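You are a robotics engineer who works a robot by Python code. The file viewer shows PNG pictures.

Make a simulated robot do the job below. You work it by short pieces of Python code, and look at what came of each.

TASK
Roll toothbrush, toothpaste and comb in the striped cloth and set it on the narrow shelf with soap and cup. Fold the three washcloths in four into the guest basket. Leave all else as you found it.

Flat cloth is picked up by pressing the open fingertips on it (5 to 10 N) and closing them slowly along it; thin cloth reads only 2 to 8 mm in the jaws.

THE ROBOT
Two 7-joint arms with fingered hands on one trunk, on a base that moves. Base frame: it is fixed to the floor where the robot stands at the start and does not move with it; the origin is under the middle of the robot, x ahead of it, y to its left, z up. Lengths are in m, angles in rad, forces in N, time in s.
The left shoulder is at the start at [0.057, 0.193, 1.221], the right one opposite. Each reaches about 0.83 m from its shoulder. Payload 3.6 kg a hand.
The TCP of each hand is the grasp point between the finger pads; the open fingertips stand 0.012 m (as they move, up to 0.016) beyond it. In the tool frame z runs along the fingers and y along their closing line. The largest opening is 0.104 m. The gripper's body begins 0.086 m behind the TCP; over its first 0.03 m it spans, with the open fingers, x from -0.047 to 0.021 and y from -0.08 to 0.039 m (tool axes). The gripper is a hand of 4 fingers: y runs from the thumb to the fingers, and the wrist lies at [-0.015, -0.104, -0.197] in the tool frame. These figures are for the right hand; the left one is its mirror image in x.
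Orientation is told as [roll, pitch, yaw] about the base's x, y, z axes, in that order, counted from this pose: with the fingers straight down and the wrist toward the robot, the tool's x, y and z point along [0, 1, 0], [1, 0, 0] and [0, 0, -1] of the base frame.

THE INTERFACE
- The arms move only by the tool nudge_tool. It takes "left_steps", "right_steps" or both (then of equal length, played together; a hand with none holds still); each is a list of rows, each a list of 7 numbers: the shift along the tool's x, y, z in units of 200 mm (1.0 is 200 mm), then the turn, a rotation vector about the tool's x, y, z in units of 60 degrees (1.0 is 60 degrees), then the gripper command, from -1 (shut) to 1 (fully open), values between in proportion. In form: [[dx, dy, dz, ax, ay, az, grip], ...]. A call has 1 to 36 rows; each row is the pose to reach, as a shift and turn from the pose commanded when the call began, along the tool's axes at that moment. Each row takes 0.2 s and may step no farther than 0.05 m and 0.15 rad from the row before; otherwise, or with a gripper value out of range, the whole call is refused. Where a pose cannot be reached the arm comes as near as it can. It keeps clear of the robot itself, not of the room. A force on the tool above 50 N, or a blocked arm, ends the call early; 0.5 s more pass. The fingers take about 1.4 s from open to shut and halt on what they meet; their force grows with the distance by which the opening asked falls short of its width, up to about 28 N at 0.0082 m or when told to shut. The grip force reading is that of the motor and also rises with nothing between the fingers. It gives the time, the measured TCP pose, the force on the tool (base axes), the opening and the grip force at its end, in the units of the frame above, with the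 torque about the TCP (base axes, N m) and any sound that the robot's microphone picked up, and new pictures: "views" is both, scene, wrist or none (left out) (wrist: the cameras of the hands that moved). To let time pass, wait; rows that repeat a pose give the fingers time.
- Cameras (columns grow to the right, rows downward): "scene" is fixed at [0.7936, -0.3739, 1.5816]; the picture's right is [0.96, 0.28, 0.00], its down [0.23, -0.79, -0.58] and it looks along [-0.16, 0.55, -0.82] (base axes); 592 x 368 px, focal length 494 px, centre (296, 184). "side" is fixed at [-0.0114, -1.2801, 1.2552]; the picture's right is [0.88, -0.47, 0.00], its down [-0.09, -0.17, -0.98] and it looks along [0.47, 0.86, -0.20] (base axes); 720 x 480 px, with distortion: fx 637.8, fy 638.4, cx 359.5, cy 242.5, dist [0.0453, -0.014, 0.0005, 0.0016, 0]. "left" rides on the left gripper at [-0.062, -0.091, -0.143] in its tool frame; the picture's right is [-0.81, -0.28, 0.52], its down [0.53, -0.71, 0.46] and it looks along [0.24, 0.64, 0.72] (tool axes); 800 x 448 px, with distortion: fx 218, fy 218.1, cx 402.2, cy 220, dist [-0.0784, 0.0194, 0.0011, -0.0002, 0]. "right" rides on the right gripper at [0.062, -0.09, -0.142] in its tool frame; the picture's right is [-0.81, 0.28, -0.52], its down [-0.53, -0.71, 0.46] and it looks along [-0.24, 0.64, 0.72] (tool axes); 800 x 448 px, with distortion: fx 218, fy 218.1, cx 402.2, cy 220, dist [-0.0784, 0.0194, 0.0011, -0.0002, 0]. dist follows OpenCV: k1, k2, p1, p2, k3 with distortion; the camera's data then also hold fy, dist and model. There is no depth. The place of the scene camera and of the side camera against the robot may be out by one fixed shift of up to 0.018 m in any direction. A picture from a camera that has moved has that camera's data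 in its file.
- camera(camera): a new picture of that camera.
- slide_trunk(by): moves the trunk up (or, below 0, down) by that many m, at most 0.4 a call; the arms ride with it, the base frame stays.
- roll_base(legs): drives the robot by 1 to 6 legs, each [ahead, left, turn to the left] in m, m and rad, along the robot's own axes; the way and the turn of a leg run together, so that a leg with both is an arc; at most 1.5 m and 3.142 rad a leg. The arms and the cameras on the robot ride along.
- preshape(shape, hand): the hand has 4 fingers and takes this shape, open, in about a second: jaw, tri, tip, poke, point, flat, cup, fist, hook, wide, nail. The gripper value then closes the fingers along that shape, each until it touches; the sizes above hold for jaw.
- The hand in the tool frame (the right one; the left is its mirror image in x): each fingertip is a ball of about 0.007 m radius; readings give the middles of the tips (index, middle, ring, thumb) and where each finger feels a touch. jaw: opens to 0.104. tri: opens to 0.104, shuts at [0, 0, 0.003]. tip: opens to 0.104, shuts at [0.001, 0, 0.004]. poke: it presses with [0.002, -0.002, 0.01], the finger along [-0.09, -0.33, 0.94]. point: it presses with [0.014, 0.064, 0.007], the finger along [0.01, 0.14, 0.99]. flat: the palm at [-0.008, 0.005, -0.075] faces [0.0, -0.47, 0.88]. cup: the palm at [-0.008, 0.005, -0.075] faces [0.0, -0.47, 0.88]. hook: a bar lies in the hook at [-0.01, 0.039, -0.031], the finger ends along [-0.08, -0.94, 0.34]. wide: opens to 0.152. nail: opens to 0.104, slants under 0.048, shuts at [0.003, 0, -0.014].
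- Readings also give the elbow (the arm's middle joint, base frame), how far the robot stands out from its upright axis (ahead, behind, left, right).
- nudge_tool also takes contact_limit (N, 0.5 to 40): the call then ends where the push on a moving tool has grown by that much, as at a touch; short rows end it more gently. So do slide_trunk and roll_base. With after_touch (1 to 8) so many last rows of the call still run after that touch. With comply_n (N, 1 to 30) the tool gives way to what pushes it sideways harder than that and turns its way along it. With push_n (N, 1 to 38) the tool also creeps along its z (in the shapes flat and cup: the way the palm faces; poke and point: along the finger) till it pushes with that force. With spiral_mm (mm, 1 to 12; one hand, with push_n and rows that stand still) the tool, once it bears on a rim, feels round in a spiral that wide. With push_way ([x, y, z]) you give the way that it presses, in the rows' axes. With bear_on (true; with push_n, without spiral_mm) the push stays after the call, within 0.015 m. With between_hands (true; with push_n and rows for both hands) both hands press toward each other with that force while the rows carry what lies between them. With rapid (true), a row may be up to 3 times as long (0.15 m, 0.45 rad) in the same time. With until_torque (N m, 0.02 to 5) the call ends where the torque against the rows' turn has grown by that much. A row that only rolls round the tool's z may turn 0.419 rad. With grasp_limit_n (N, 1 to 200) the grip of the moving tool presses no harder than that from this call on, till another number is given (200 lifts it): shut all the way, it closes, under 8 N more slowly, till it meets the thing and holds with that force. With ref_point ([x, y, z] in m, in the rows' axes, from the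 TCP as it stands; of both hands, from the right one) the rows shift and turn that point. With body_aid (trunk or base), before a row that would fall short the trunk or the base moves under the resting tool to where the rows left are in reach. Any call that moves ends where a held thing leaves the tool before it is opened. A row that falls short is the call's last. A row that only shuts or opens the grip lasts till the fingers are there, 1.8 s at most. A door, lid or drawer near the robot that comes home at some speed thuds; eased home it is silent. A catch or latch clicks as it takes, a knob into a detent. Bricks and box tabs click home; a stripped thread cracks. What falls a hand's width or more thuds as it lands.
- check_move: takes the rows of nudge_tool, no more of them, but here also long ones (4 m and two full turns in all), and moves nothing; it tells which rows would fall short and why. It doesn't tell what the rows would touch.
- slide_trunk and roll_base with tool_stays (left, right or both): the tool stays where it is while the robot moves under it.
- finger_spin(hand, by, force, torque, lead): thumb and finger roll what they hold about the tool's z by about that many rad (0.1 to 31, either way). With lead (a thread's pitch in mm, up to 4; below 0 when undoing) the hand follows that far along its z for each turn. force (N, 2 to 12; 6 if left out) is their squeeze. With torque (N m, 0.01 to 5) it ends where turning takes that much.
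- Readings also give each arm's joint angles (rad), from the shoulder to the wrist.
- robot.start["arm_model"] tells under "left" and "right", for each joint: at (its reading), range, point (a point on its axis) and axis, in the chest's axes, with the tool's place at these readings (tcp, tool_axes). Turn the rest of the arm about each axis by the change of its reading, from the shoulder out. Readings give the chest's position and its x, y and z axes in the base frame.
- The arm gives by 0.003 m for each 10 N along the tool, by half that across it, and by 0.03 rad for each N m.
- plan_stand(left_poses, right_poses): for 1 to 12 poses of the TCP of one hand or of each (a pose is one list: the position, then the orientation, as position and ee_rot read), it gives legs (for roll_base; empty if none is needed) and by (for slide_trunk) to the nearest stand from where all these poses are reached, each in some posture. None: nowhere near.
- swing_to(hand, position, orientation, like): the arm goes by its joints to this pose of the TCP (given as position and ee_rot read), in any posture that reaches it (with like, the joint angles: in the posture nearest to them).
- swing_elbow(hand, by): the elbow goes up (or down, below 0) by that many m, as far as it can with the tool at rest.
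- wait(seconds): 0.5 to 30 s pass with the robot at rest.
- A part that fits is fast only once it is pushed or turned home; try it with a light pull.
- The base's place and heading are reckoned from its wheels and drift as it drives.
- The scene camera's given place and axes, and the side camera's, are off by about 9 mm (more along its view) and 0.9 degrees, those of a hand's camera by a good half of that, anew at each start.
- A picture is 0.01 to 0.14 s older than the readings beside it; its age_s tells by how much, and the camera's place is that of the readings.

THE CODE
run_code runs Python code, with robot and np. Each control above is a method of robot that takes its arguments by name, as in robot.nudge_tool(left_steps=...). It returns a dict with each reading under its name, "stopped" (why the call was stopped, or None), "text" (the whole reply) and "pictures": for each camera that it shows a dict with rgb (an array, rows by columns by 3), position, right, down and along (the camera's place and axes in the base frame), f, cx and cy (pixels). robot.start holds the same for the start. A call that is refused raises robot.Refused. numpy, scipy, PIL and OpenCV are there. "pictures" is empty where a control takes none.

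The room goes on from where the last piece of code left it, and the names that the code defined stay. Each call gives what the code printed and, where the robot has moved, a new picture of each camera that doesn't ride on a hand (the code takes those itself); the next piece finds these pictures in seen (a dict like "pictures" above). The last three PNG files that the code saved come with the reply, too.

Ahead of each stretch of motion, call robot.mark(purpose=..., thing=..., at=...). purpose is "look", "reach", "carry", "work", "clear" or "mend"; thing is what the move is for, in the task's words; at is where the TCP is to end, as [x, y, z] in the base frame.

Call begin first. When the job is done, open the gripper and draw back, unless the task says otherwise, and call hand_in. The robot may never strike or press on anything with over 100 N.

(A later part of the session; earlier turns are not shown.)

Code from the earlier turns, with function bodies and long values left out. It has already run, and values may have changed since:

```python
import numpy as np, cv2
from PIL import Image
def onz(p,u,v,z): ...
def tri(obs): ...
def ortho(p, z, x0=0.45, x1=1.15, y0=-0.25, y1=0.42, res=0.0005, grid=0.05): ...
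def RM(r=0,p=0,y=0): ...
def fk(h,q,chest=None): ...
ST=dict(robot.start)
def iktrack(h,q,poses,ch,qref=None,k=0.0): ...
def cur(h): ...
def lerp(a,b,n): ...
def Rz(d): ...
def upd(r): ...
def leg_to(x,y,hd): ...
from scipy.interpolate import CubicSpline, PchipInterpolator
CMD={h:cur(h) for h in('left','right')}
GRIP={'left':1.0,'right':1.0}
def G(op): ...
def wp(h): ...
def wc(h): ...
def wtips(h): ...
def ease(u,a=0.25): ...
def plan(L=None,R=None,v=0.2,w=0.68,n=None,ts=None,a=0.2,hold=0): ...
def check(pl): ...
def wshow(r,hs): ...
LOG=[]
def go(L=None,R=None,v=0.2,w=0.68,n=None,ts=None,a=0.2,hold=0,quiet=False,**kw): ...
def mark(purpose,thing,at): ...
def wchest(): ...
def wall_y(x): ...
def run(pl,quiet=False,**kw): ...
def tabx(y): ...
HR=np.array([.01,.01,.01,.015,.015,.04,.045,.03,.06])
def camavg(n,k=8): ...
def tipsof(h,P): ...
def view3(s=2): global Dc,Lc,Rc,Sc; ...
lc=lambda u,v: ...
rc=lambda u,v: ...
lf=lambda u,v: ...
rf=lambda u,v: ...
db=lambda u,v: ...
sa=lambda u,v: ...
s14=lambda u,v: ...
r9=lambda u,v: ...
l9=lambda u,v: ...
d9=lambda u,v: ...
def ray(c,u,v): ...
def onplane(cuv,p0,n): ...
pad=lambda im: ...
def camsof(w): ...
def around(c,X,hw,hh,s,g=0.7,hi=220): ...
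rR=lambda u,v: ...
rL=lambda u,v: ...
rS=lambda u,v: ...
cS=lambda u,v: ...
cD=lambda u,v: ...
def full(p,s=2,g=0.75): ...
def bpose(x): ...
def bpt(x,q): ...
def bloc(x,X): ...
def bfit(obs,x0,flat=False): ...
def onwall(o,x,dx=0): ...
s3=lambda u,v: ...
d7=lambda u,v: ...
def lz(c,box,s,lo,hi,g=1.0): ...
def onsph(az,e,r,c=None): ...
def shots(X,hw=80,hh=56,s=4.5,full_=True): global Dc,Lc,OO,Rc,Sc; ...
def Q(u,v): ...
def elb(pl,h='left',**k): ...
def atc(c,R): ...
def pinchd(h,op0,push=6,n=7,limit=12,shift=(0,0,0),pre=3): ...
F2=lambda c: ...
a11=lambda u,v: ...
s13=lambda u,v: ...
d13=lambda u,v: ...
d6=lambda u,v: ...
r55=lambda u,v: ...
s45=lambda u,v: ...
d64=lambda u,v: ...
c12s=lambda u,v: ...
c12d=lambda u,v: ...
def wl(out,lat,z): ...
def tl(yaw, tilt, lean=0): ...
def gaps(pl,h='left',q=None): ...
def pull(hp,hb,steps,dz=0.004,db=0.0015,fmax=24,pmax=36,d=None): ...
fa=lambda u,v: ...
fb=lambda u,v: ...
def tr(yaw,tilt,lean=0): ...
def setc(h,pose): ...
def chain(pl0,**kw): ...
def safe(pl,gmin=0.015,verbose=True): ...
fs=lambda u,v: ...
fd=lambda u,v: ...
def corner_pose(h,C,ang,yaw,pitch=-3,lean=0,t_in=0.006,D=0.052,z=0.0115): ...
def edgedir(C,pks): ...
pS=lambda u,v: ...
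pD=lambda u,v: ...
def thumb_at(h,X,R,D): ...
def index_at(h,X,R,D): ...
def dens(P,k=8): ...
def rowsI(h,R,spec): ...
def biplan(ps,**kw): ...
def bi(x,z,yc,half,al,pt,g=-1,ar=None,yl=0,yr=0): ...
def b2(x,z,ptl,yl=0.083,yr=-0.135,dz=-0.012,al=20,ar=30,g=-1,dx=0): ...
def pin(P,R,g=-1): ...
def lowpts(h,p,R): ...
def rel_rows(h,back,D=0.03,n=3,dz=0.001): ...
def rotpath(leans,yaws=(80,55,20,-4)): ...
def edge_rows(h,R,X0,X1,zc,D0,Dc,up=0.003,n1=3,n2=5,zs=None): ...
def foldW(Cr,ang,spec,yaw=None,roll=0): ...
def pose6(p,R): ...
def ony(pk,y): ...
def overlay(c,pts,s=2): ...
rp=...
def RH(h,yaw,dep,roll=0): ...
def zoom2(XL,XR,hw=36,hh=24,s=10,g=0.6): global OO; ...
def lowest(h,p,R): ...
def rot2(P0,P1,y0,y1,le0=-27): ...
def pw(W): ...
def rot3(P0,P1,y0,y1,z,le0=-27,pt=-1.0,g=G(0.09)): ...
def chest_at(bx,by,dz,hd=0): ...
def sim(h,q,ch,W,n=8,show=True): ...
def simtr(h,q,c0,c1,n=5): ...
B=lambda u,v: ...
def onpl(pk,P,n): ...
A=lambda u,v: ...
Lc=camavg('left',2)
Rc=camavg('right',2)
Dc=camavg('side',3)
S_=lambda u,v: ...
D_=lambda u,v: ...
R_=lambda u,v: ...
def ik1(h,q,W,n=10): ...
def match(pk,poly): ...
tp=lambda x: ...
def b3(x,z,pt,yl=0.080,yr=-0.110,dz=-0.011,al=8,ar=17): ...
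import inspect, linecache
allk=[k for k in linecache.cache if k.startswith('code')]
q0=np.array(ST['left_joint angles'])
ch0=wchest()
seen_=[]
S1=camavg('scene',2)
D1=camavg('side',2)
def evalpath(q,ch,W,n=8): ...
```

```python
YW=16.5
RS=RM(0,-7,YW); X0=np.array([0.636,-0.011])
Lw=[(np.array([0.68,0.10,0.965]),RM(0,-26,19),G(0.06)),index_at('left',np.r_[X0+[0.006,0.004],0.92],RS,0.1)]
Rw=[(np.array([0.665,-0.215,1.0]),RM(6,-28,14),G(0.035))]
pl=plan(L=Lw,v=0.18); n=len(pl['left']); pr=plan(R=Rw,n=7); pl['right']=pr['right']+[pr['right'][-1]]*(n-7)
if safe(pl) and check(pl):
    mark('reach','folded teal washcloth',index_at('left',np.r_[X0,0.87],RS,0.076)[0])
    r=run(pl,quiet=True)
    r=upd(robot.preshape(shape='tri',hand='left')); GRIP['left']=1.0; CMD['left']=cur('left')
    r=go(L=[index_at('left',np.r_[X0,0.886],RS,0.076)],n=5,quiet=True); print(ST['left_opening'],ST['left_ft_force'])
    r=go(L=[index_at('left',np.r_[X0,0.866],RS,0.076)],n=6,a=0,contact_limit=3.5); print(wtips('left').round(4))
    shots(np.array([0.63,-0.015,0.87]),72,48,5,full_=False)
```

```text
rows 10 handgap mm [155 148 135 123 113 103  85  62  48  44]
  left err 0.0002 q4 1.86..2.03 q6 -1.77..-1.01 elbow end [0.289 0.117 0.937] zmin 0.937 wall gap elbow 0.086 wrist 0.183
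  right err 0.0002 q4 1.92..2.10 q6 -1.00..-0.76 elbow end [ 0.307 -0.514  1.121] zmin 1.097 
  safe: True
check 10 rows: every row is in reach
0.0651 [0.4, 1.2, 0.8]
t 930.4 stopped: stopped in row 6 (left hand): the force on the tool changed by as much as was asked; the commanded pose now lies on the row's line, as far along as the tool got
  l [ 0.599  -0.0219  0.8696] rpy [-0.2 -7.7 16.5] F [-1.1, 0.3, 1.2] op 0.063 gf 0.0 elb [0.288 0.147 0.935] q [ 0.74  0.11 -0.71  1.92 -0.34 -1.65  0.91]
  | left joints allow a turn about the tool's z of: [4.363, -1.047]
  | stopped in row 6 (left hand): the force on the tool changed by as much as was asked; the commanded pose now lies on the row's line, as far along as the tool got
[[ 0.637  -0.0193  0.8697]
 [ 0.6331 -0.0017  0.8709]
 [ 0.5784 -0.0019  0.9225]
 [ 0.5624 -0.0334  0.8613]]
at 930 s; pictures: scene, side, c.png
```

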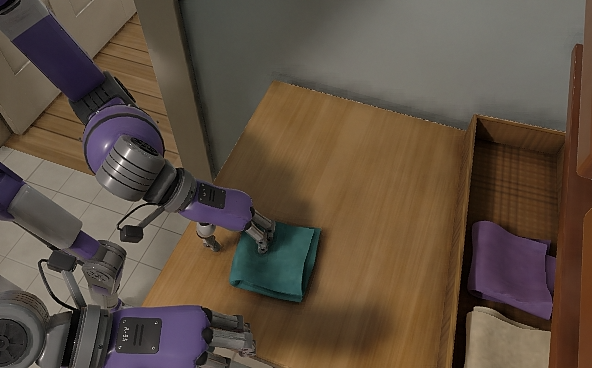

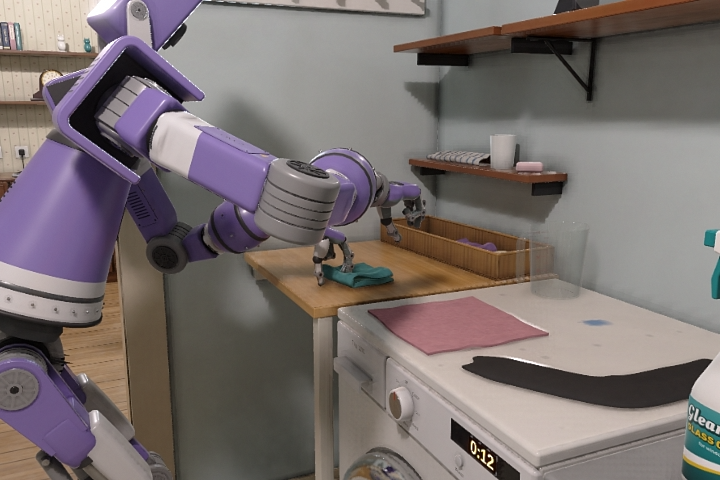

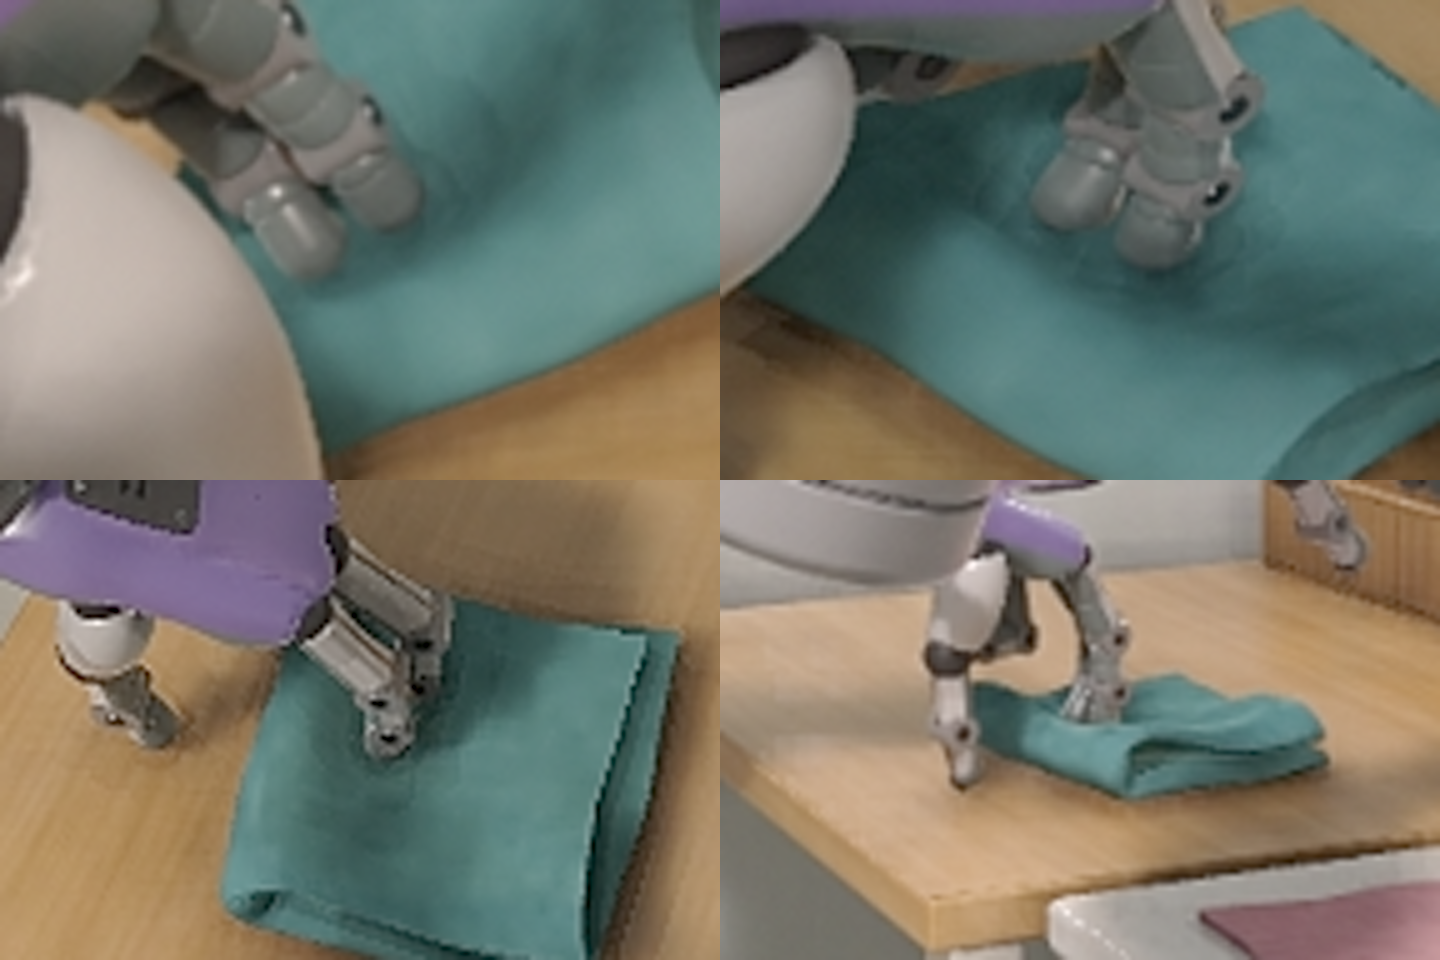

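```python
zc=0.8688
spec=[((0.618,-0.0125),-7,YW,0.076),((0.562,-0.016),-8,YW,0.076),((0.533,-0.018),-24,YW,0.074),((0.503,-0.019),-44,YW,0.062)]
tt=np.r_[0,0.13,0.52,0.75,1.0]; A=np.array([[*X0,-7,YW,0.076]]+[[*X,pt,yw,D] for X,pt,yw,D in spec]); fI=PchipInterpolator(tt,A)
S_=ease(np.arange(1,16)/15,0.2)
rows=[index_at('left',np.r_[a[:2],zc],RM(0,a[2],a[3]),a[4]) for a in fI(S_)]
RP=RM(0,-44,YW)
sp=[((0.502,-0.019,0.8690),0.054),((0.501,-0.0195,0.870),0.046),((0.500,-0.0195,0.8705),0.039),((0.500,-0.0195,0.872),0.033),((0.500,-0.0195,0.874),0.028)]
rows2=rowsI('left',RP,sp); rows2+=[(rows2[-1][0],RP,-1)]*2
th=np.array([x[0]+x[1]@[0,-((x[2]+1)*0.052+0.0145)/2,0.003] for x in rows+rows2]); print(th.round(3).tolist(), tabx(-0.02), tabx(-0.04))
pl={'left':rows+rows2}
if safe(pl) and check(pl):
    mark('reach','folded teal washcloth: slide its crease over the edge and pinch it',rows2[-1][0])
    r=run(pl,grasp_limit_n=18); print(wtips('left').round(4))
    shots(np.array([0.51,-0.02,0.86]),72,48,5,full_=False)
```

```text
[[0.561, -0.031, 0.861], [0.556, -0.032, 0.861], [0.546, -0.033, 0.861], [0.534, -0.034, 0.86], [0.522, -0.034, 0.86], [0.51, -0.035, 0.86], [0.498, -0.036, 0.86], [0.487, -0.036, 0.859], [0.477, -0.037, 0.853], [0.47, -0.037, 0.844], [0.465, -0.036, 0.836], [0.461, -0.034, 0.831], [0.46, -0.032, 0.828], [0.459, -0.031, 0.827], [0.459, -0.031, 0.826], [0.464, -0.029, 0.832], [0.468, -0.028, 0.839], [0.472, -0.027, 0.844], [0.476, -0.025, 0.85], [0.48, -0.024, 0.855], [0.484, -0.023, 0.86], [0.484, -0.023, 0.86]] 0.49720088757396447 0.495821449704142
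rows 22 handgap mm [ 69  68  68  70  72  76  81  87 105 130 154 177 187 192 193 191 189 187
 184 181 181 181]
  left err 0.0002 q4 1.92..2.16 q6 -1.75..-1.54 elbow end [0.178 0.203 0.918] zmin 0.915 wall gap elbow 0.137 wrist 0.367
  safe: True
check 22 rows: every row is in reach
t 935.6 stopped: None
  l [ 0.4879 -0.0203  0.8674] rpy [ -0.3 -43.3  16.7] F [1.0, -0.4, 2.3] op 0.0117 gf 18.3 elb [0.179 0.202 0.918] q [ 0.42  0.32 -1.18  2.04 -1.25 -1.54  1.39]
  | left_mean force: [0.79, 0.09, 1.61]
  | right_mean force: [0.09, -0.12, -0.12]
  | left joints allow a turn about the tool's z of: [5.585, -0.873]
[[ 0.5006 -0.0244  0.8725]
 [ 0.4952 -0.0099  0.8729]
 [ 0.4348 -0.009   0.9081]
 [ 0.4809 -0.0221  0.8591]]
at 936 s; pictures: scene, side, c.png
```

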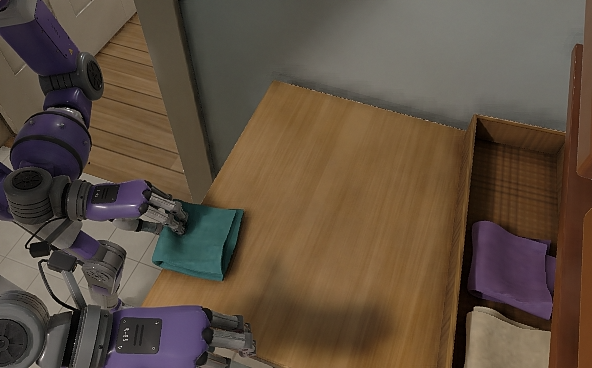

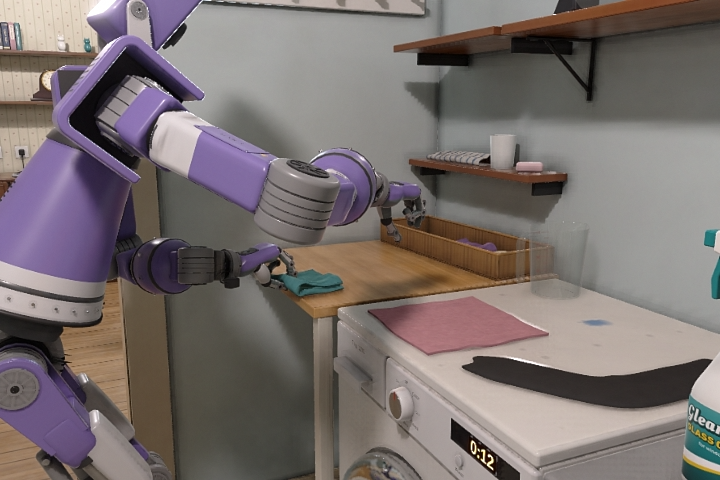

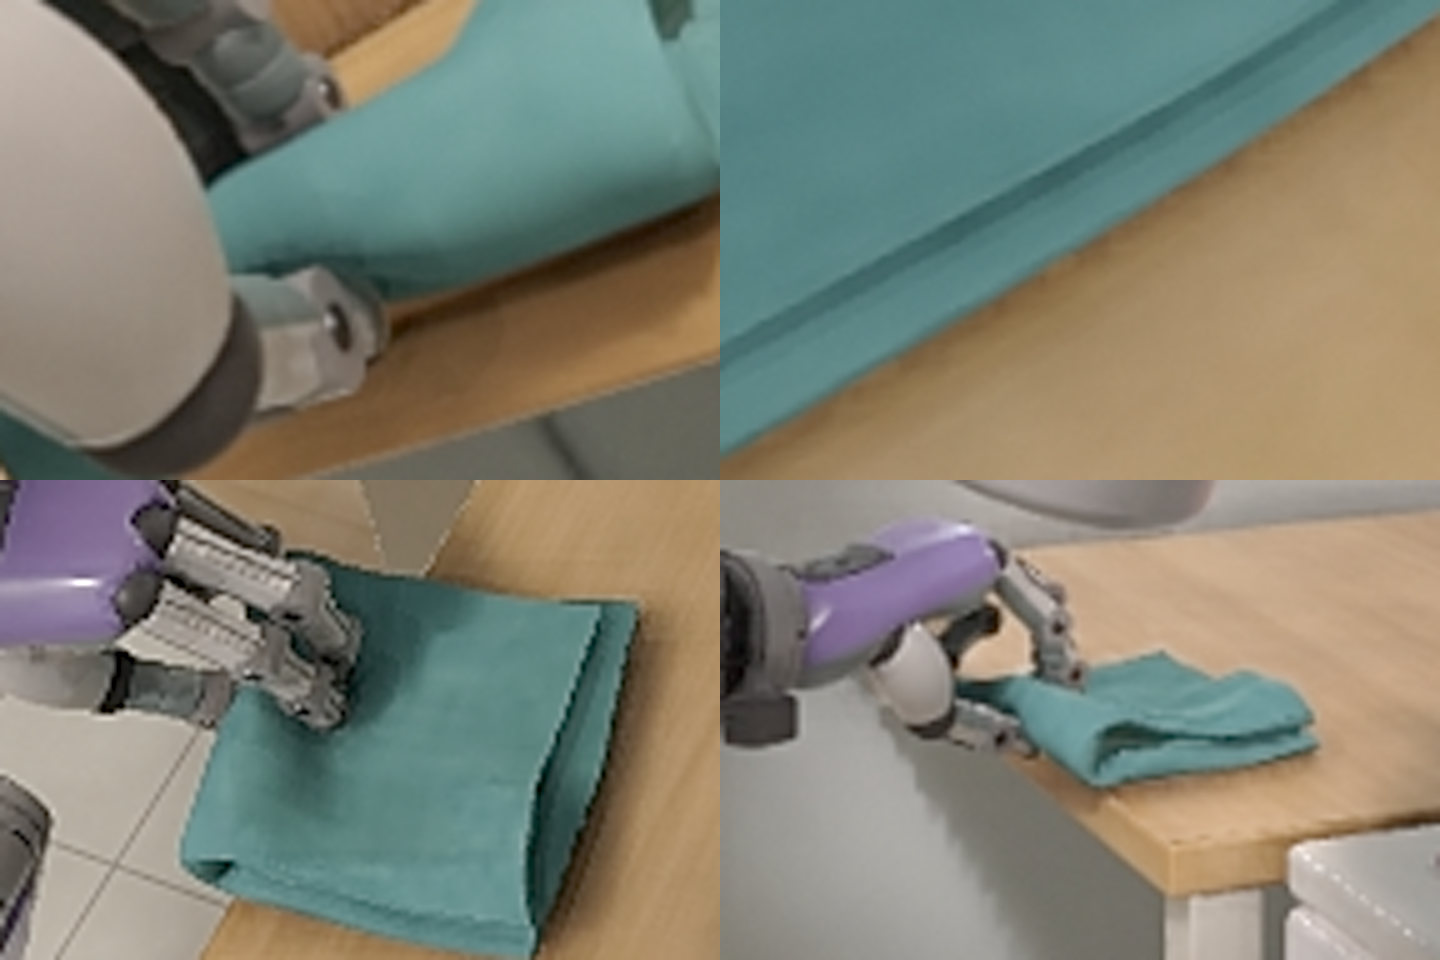

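```python
p,R=wc('left')
W=[(p+[0.006,0.004,0.05],RM(0,-47,16.5),-1),(np.array([0.575,0.05,1.005]),RM(2,-53,18),-1),(np.array([0.725,0.24,1.058]),RM(2,-59,24),-1)]
pl=plan(L=W,v=0.18)
if safe(pl) and check(pl):
    mark('carry','folded teal washcloth to the guest basket',np.array([0.99,0.215,0.91]))
    r=run(pl)
    shots(np.array([0.745,0.245,1.0]),90,60,4)
```

```text
rows 18 handgap mm [180 174 166 157 149 135 121 113 112 118 129 147 170 197 226 249 264 269]
  left err 0.0001 q4 1.94..2.27 q6 -1.57..-1.15 elbow end [0.29  0.324 1.01 ] zmin 0.917 wall gap elbow 0.008 wrist 0.165
  safe: False
at 936 s; pictures: none, as the robot has not moved
```

```python
W=[(p+[0.006,0.004,0.05],RM(0,-47,16.5),-1),(np.array([0.575,0.045,1.005]),RM(2,-53,18),-1),(np.array([0.73,0.222,1.058]),RM(2,-59,24),-1)]
pl=plan(L=W,v=0.18)
if safe(pl) and check(pl):
    mark('carry','folded teal washcloth to the guest basket',np.array([0.99,0.215,0.91]))
    r=run(pl)
    shots(np.array([0.75,0.228,1.0]),90,60,4)
```

```text
rows 18 handgap mm [180 174 166 157 149 135 120 110 107 111 121 137 158 184 212 234 249 253]
  left err 0.0001 q4 1.93..2.27 q6 -1.57..-1.16 elbow end [0.299 0.31  1.004] zmin 0.917 wall gap elbow 0.021 wrist 0.182
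  safe: True
check 18 rows: every row is in reach
t 939.7 stopped: None
  l [0.7325 0.2218 1.0568] rpy [  2.6 -58.4  23.3] F [0.6, -0.1, 0.1] op 0.008 gf 18.3 elb [0.302 0.311 1.007] q [ 0.88  0.66 -0.62  1.92 -0.71 -1.16  1.26]
  | left joints allow a turn about the tool's z of: [5.236, -3.142]
at 940 s; pictures: scene, side, c.png, a.png, b.png
```

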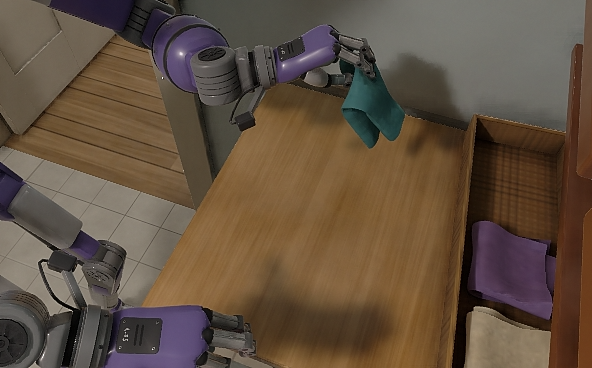

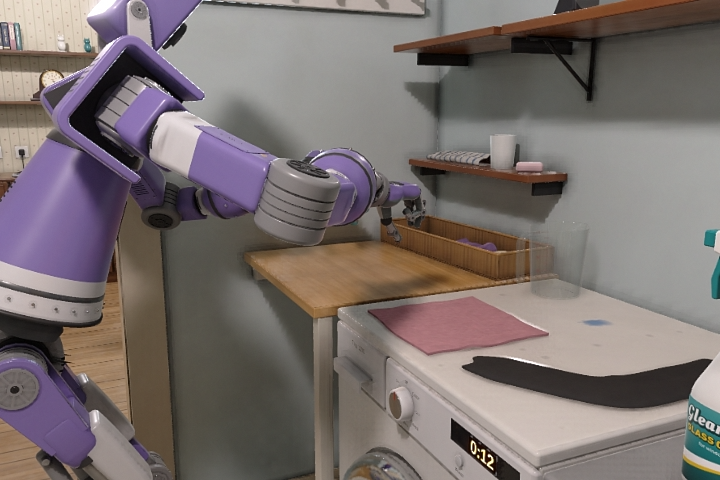

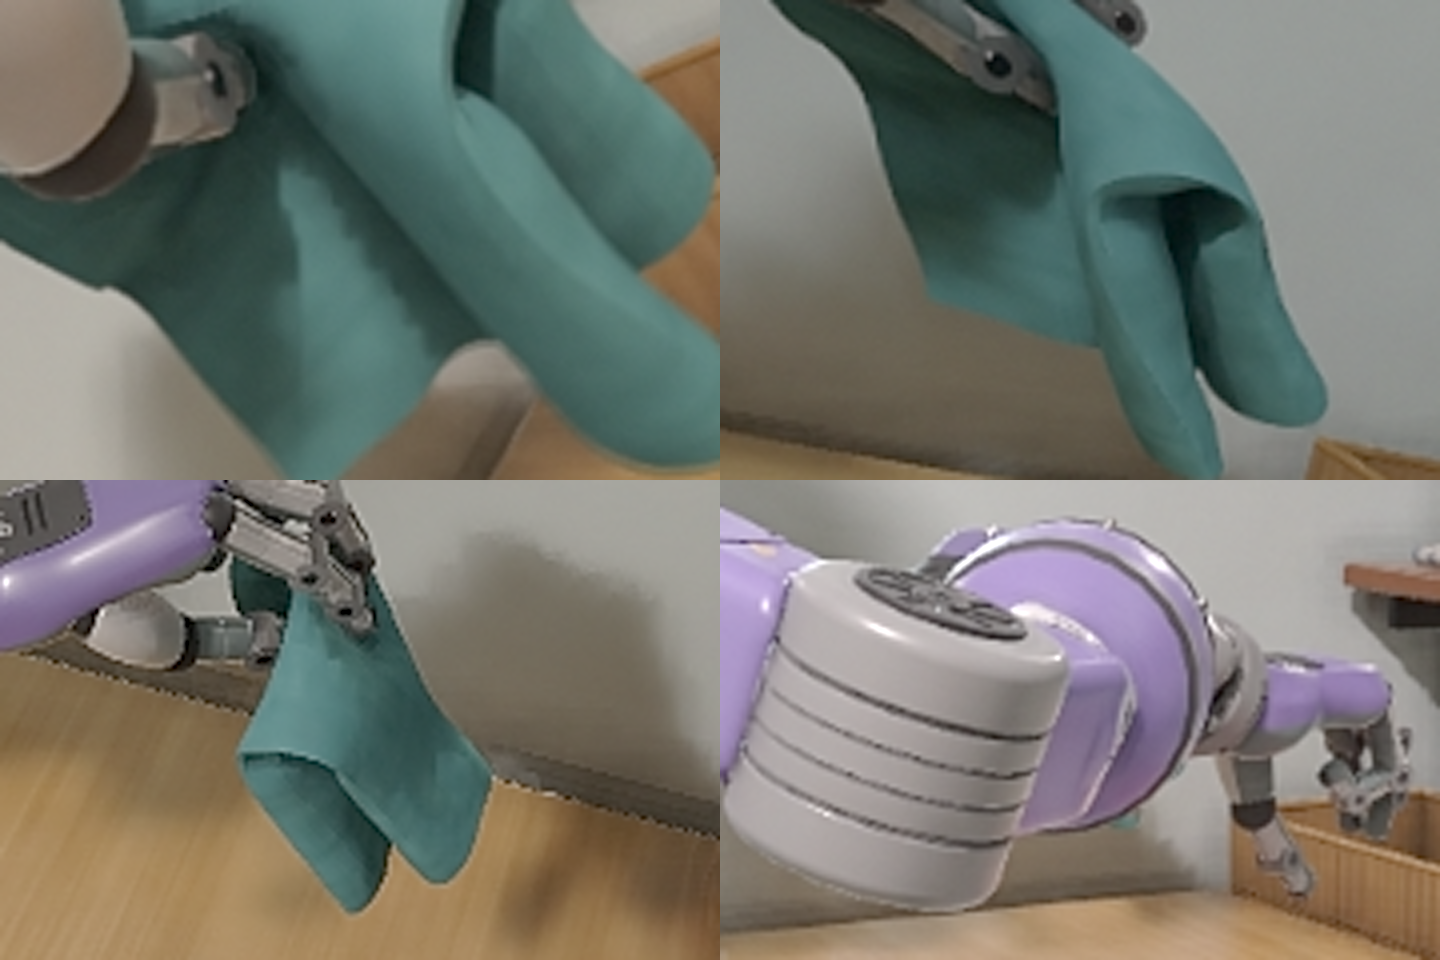

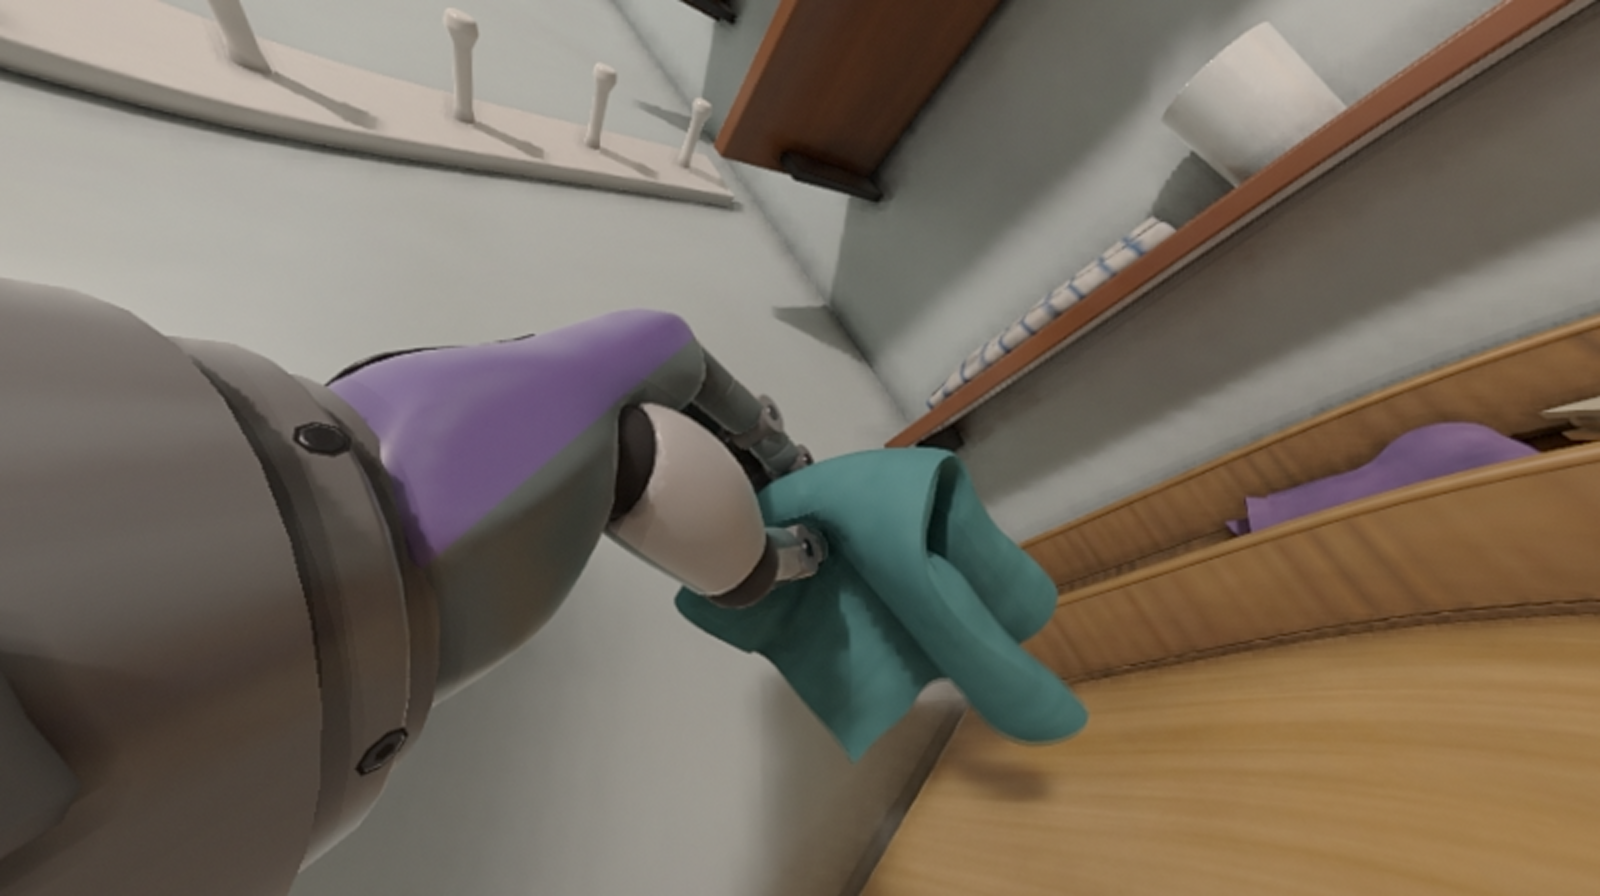

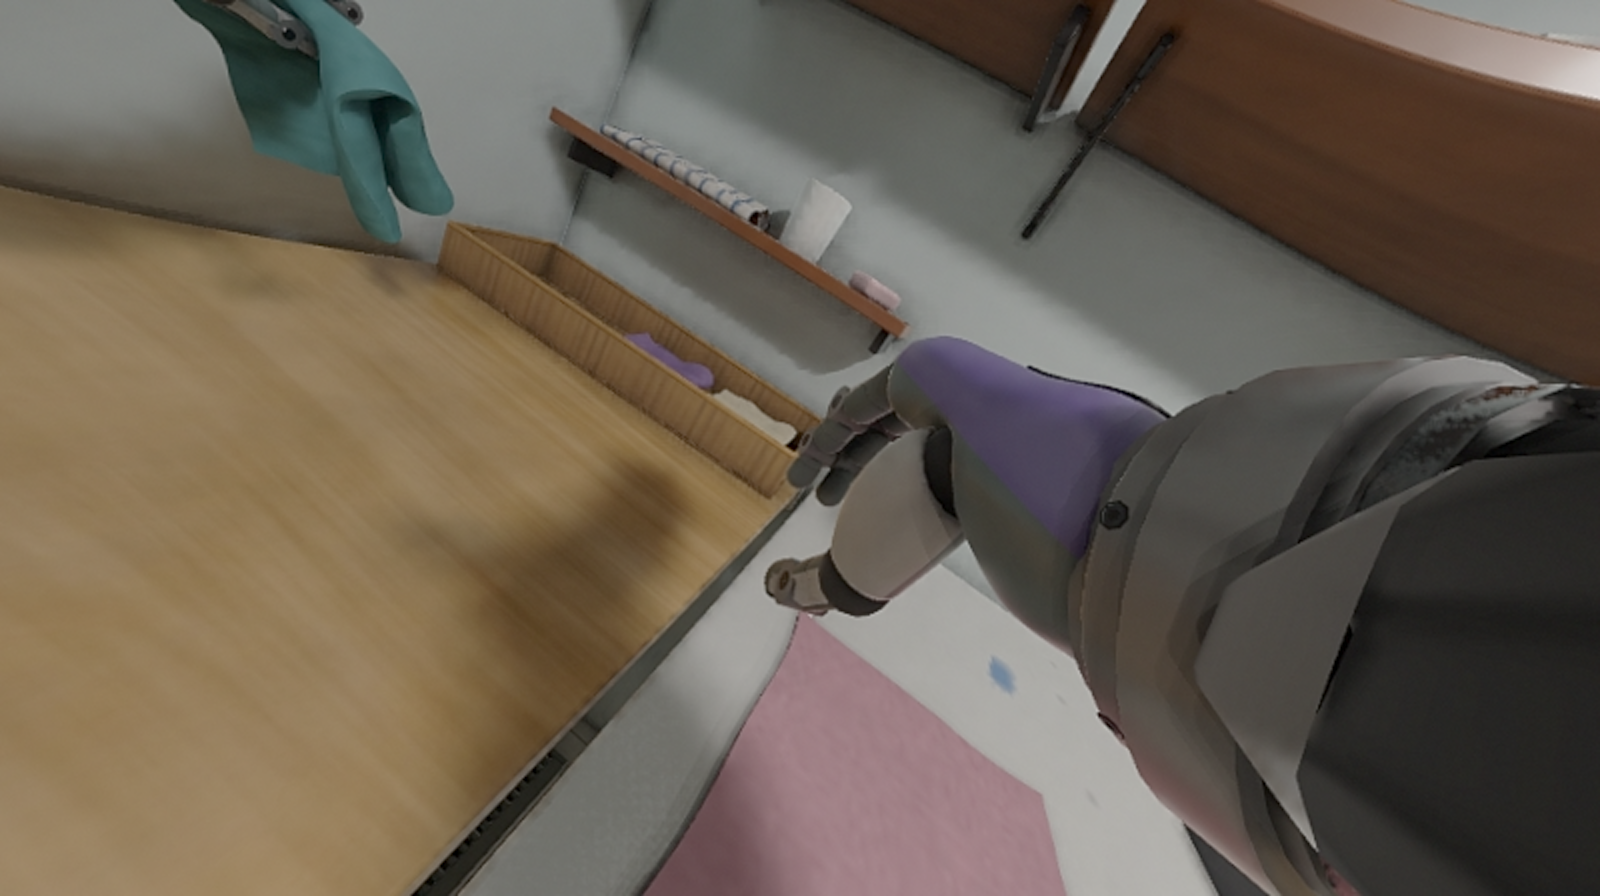

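```python
P=wp('left')[0]; Rr_=Rz(-13.3)
for nm,pk in [('left lower',[F2(Lc)(855,760),F2(Rc)(255,150)]),('right lower',[F2(Lc)(1070,735),F2(Rc)(392,242),Q(355,912)]),('right upper',[F2(Lc)(1054,608),F2(Rc)(444,213),Q(440,882)]),('crease right',[F2(Lc)(945,455),F2(Rc)(372,91),Q(290,755)]),('left side kink',[F2(Lc)(757,652),F2(Rc)(226,50)])]:
    X,e=tri(pk); print(nm,(Rr_@(X-P)).round(3),e)
Image.fromarray(lz(Rc,(265,45,335,115),12,10,150,0.7)).save('a.png')
Image.fromarray(lz(Dc,(400,145,470,190),14,10,200,0.7)).save('b.png')
print(tri([F2(Rc)(568,153),(Dc,840/2,348/2)]), tri([F2(Rc)(612,176),(Dc,890/2,348/2)]))
```

```text
left lower [ 0.016  0.048 -0.104] [0.2, 0.2]
right lower [ 0.025 -0.043 -0.121] [3.2, 4.2, 1.8]
right upper [ 0.053 -0.056 -0.087] [2.1, 3.4, 2.3]
crease right [-0.018 -0.064 -0.011] [4.5, 5.5, 3.0]
left side kink [ 0.026  0.077 -0.048] [3.9, 3.9]
(array([1.05023132, 0.31639913, 1.04352328]), [0.1, 0.1]) (array([1.13448004, 0.30782745, 1.04072805]), [0.4, 0.4])
at 940 s; pictures: a.png, b.png
```

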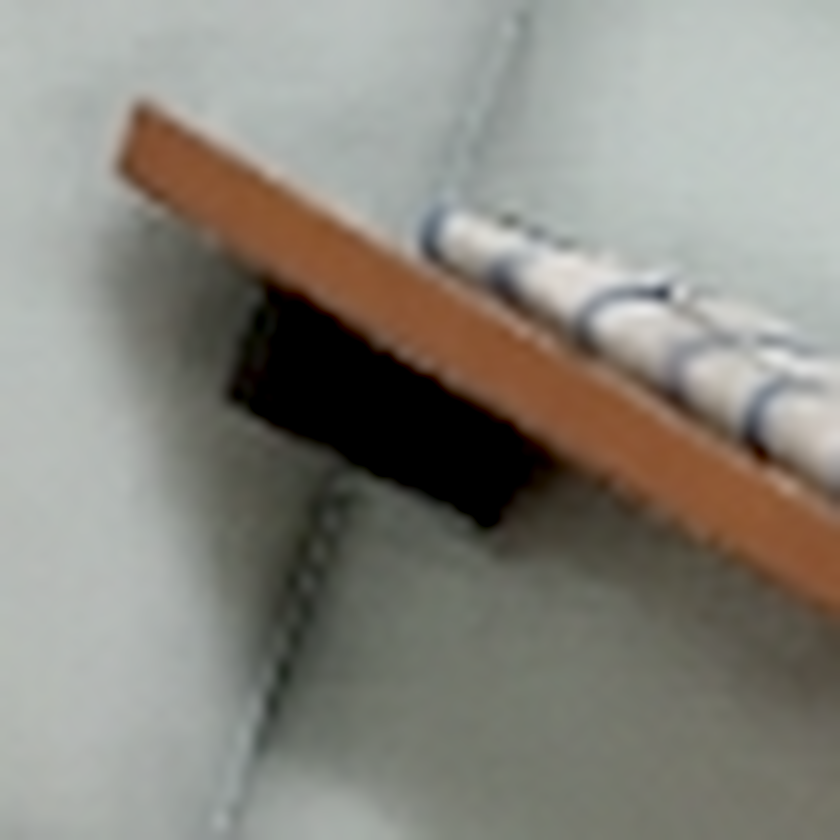

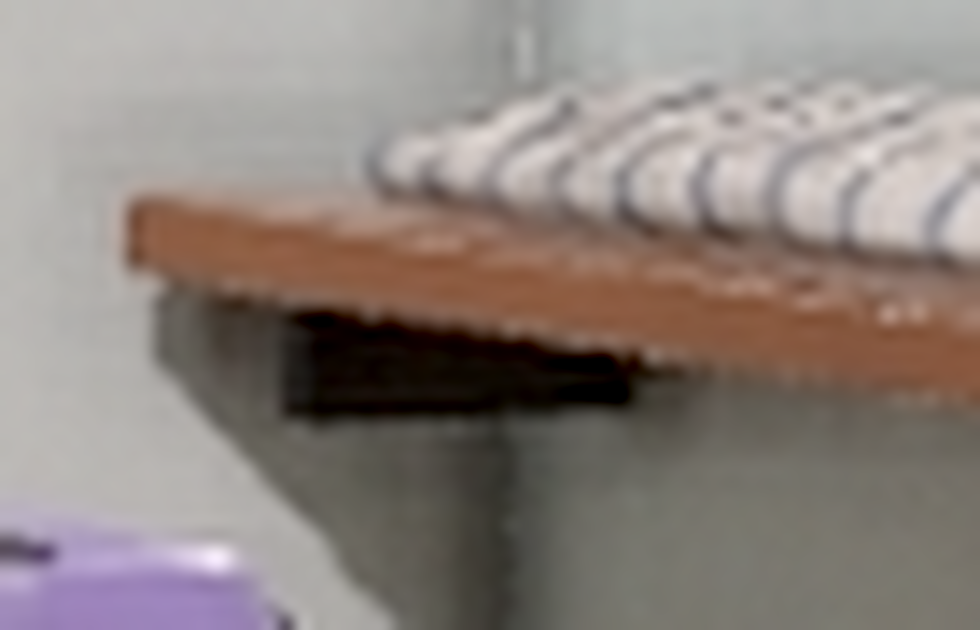

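```python
print(HR)
mark('carry','folded teal washcloth to the guest basket',np.array([0.99,0.222,0.90]))
r=upd(robot.slide_trunk(by=-0.035,tool_stays='both')); wshow(r,['left'])
r=upd(robot.roll_base(legs=[leg_to(0.226,-0.065,-11)])); wshow(r,['left','right'])
for h in ('left','right'): CMD[h]=cur(h)
print(ST['robot x, y, heading'],wchest()[0])
shots(wp('left')[0]+[0.02,0,-0.05],90,60,4,full_=False)
Image.fromarray(overlay(Rc,rp)).save('a.png'); Image.fromarray(overlay(Lc,rp)).save('b.png')
```

```text
[0.01  0.01  0.01  0.015 0.015 0.04  0.045 0.03  0.06 ]
t 941.7 stopped: None
  l [0.7324 0.2207 1.0558] rpy [  2.8 -58.4  23.2] F [0.5, 0.2, -0.8] op 0.008 gf 17.4 elb [0.318 0.313 0.975] q [ 0.97  0.67 -0.58  2.01 -0.62 -1.22  1.15]
t 943.4 stopped: None
  l [0.8957 0.0929 1.056 ] rpy [  2.6 -58.3  12.3] F [-0.7, 0.3, -0.4] op 0.0075 gf 17.9 elb [0.505 0.265 0.975] q [ 0.97  0.67 -0.58  2.01 -0.62 -1.22  1.15]
  r [ 0.7485 -0.321   0.9995] rpy [  5.9 -28.2   3.2] F [0.5, 0.3, -0.7] op 0.036 gf 0.1 elb [ 0.347 -0.551  1.093] q [ 1.38  1.09 -1.02  2.18  0.47 -0.85  1.05]
[0.2275, -0.0683, -0.195] [ 0.27556623 -0.07450977  1.1937    ]
at 944 s; pictures: scene, side, c.png, a.png, b.png
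```

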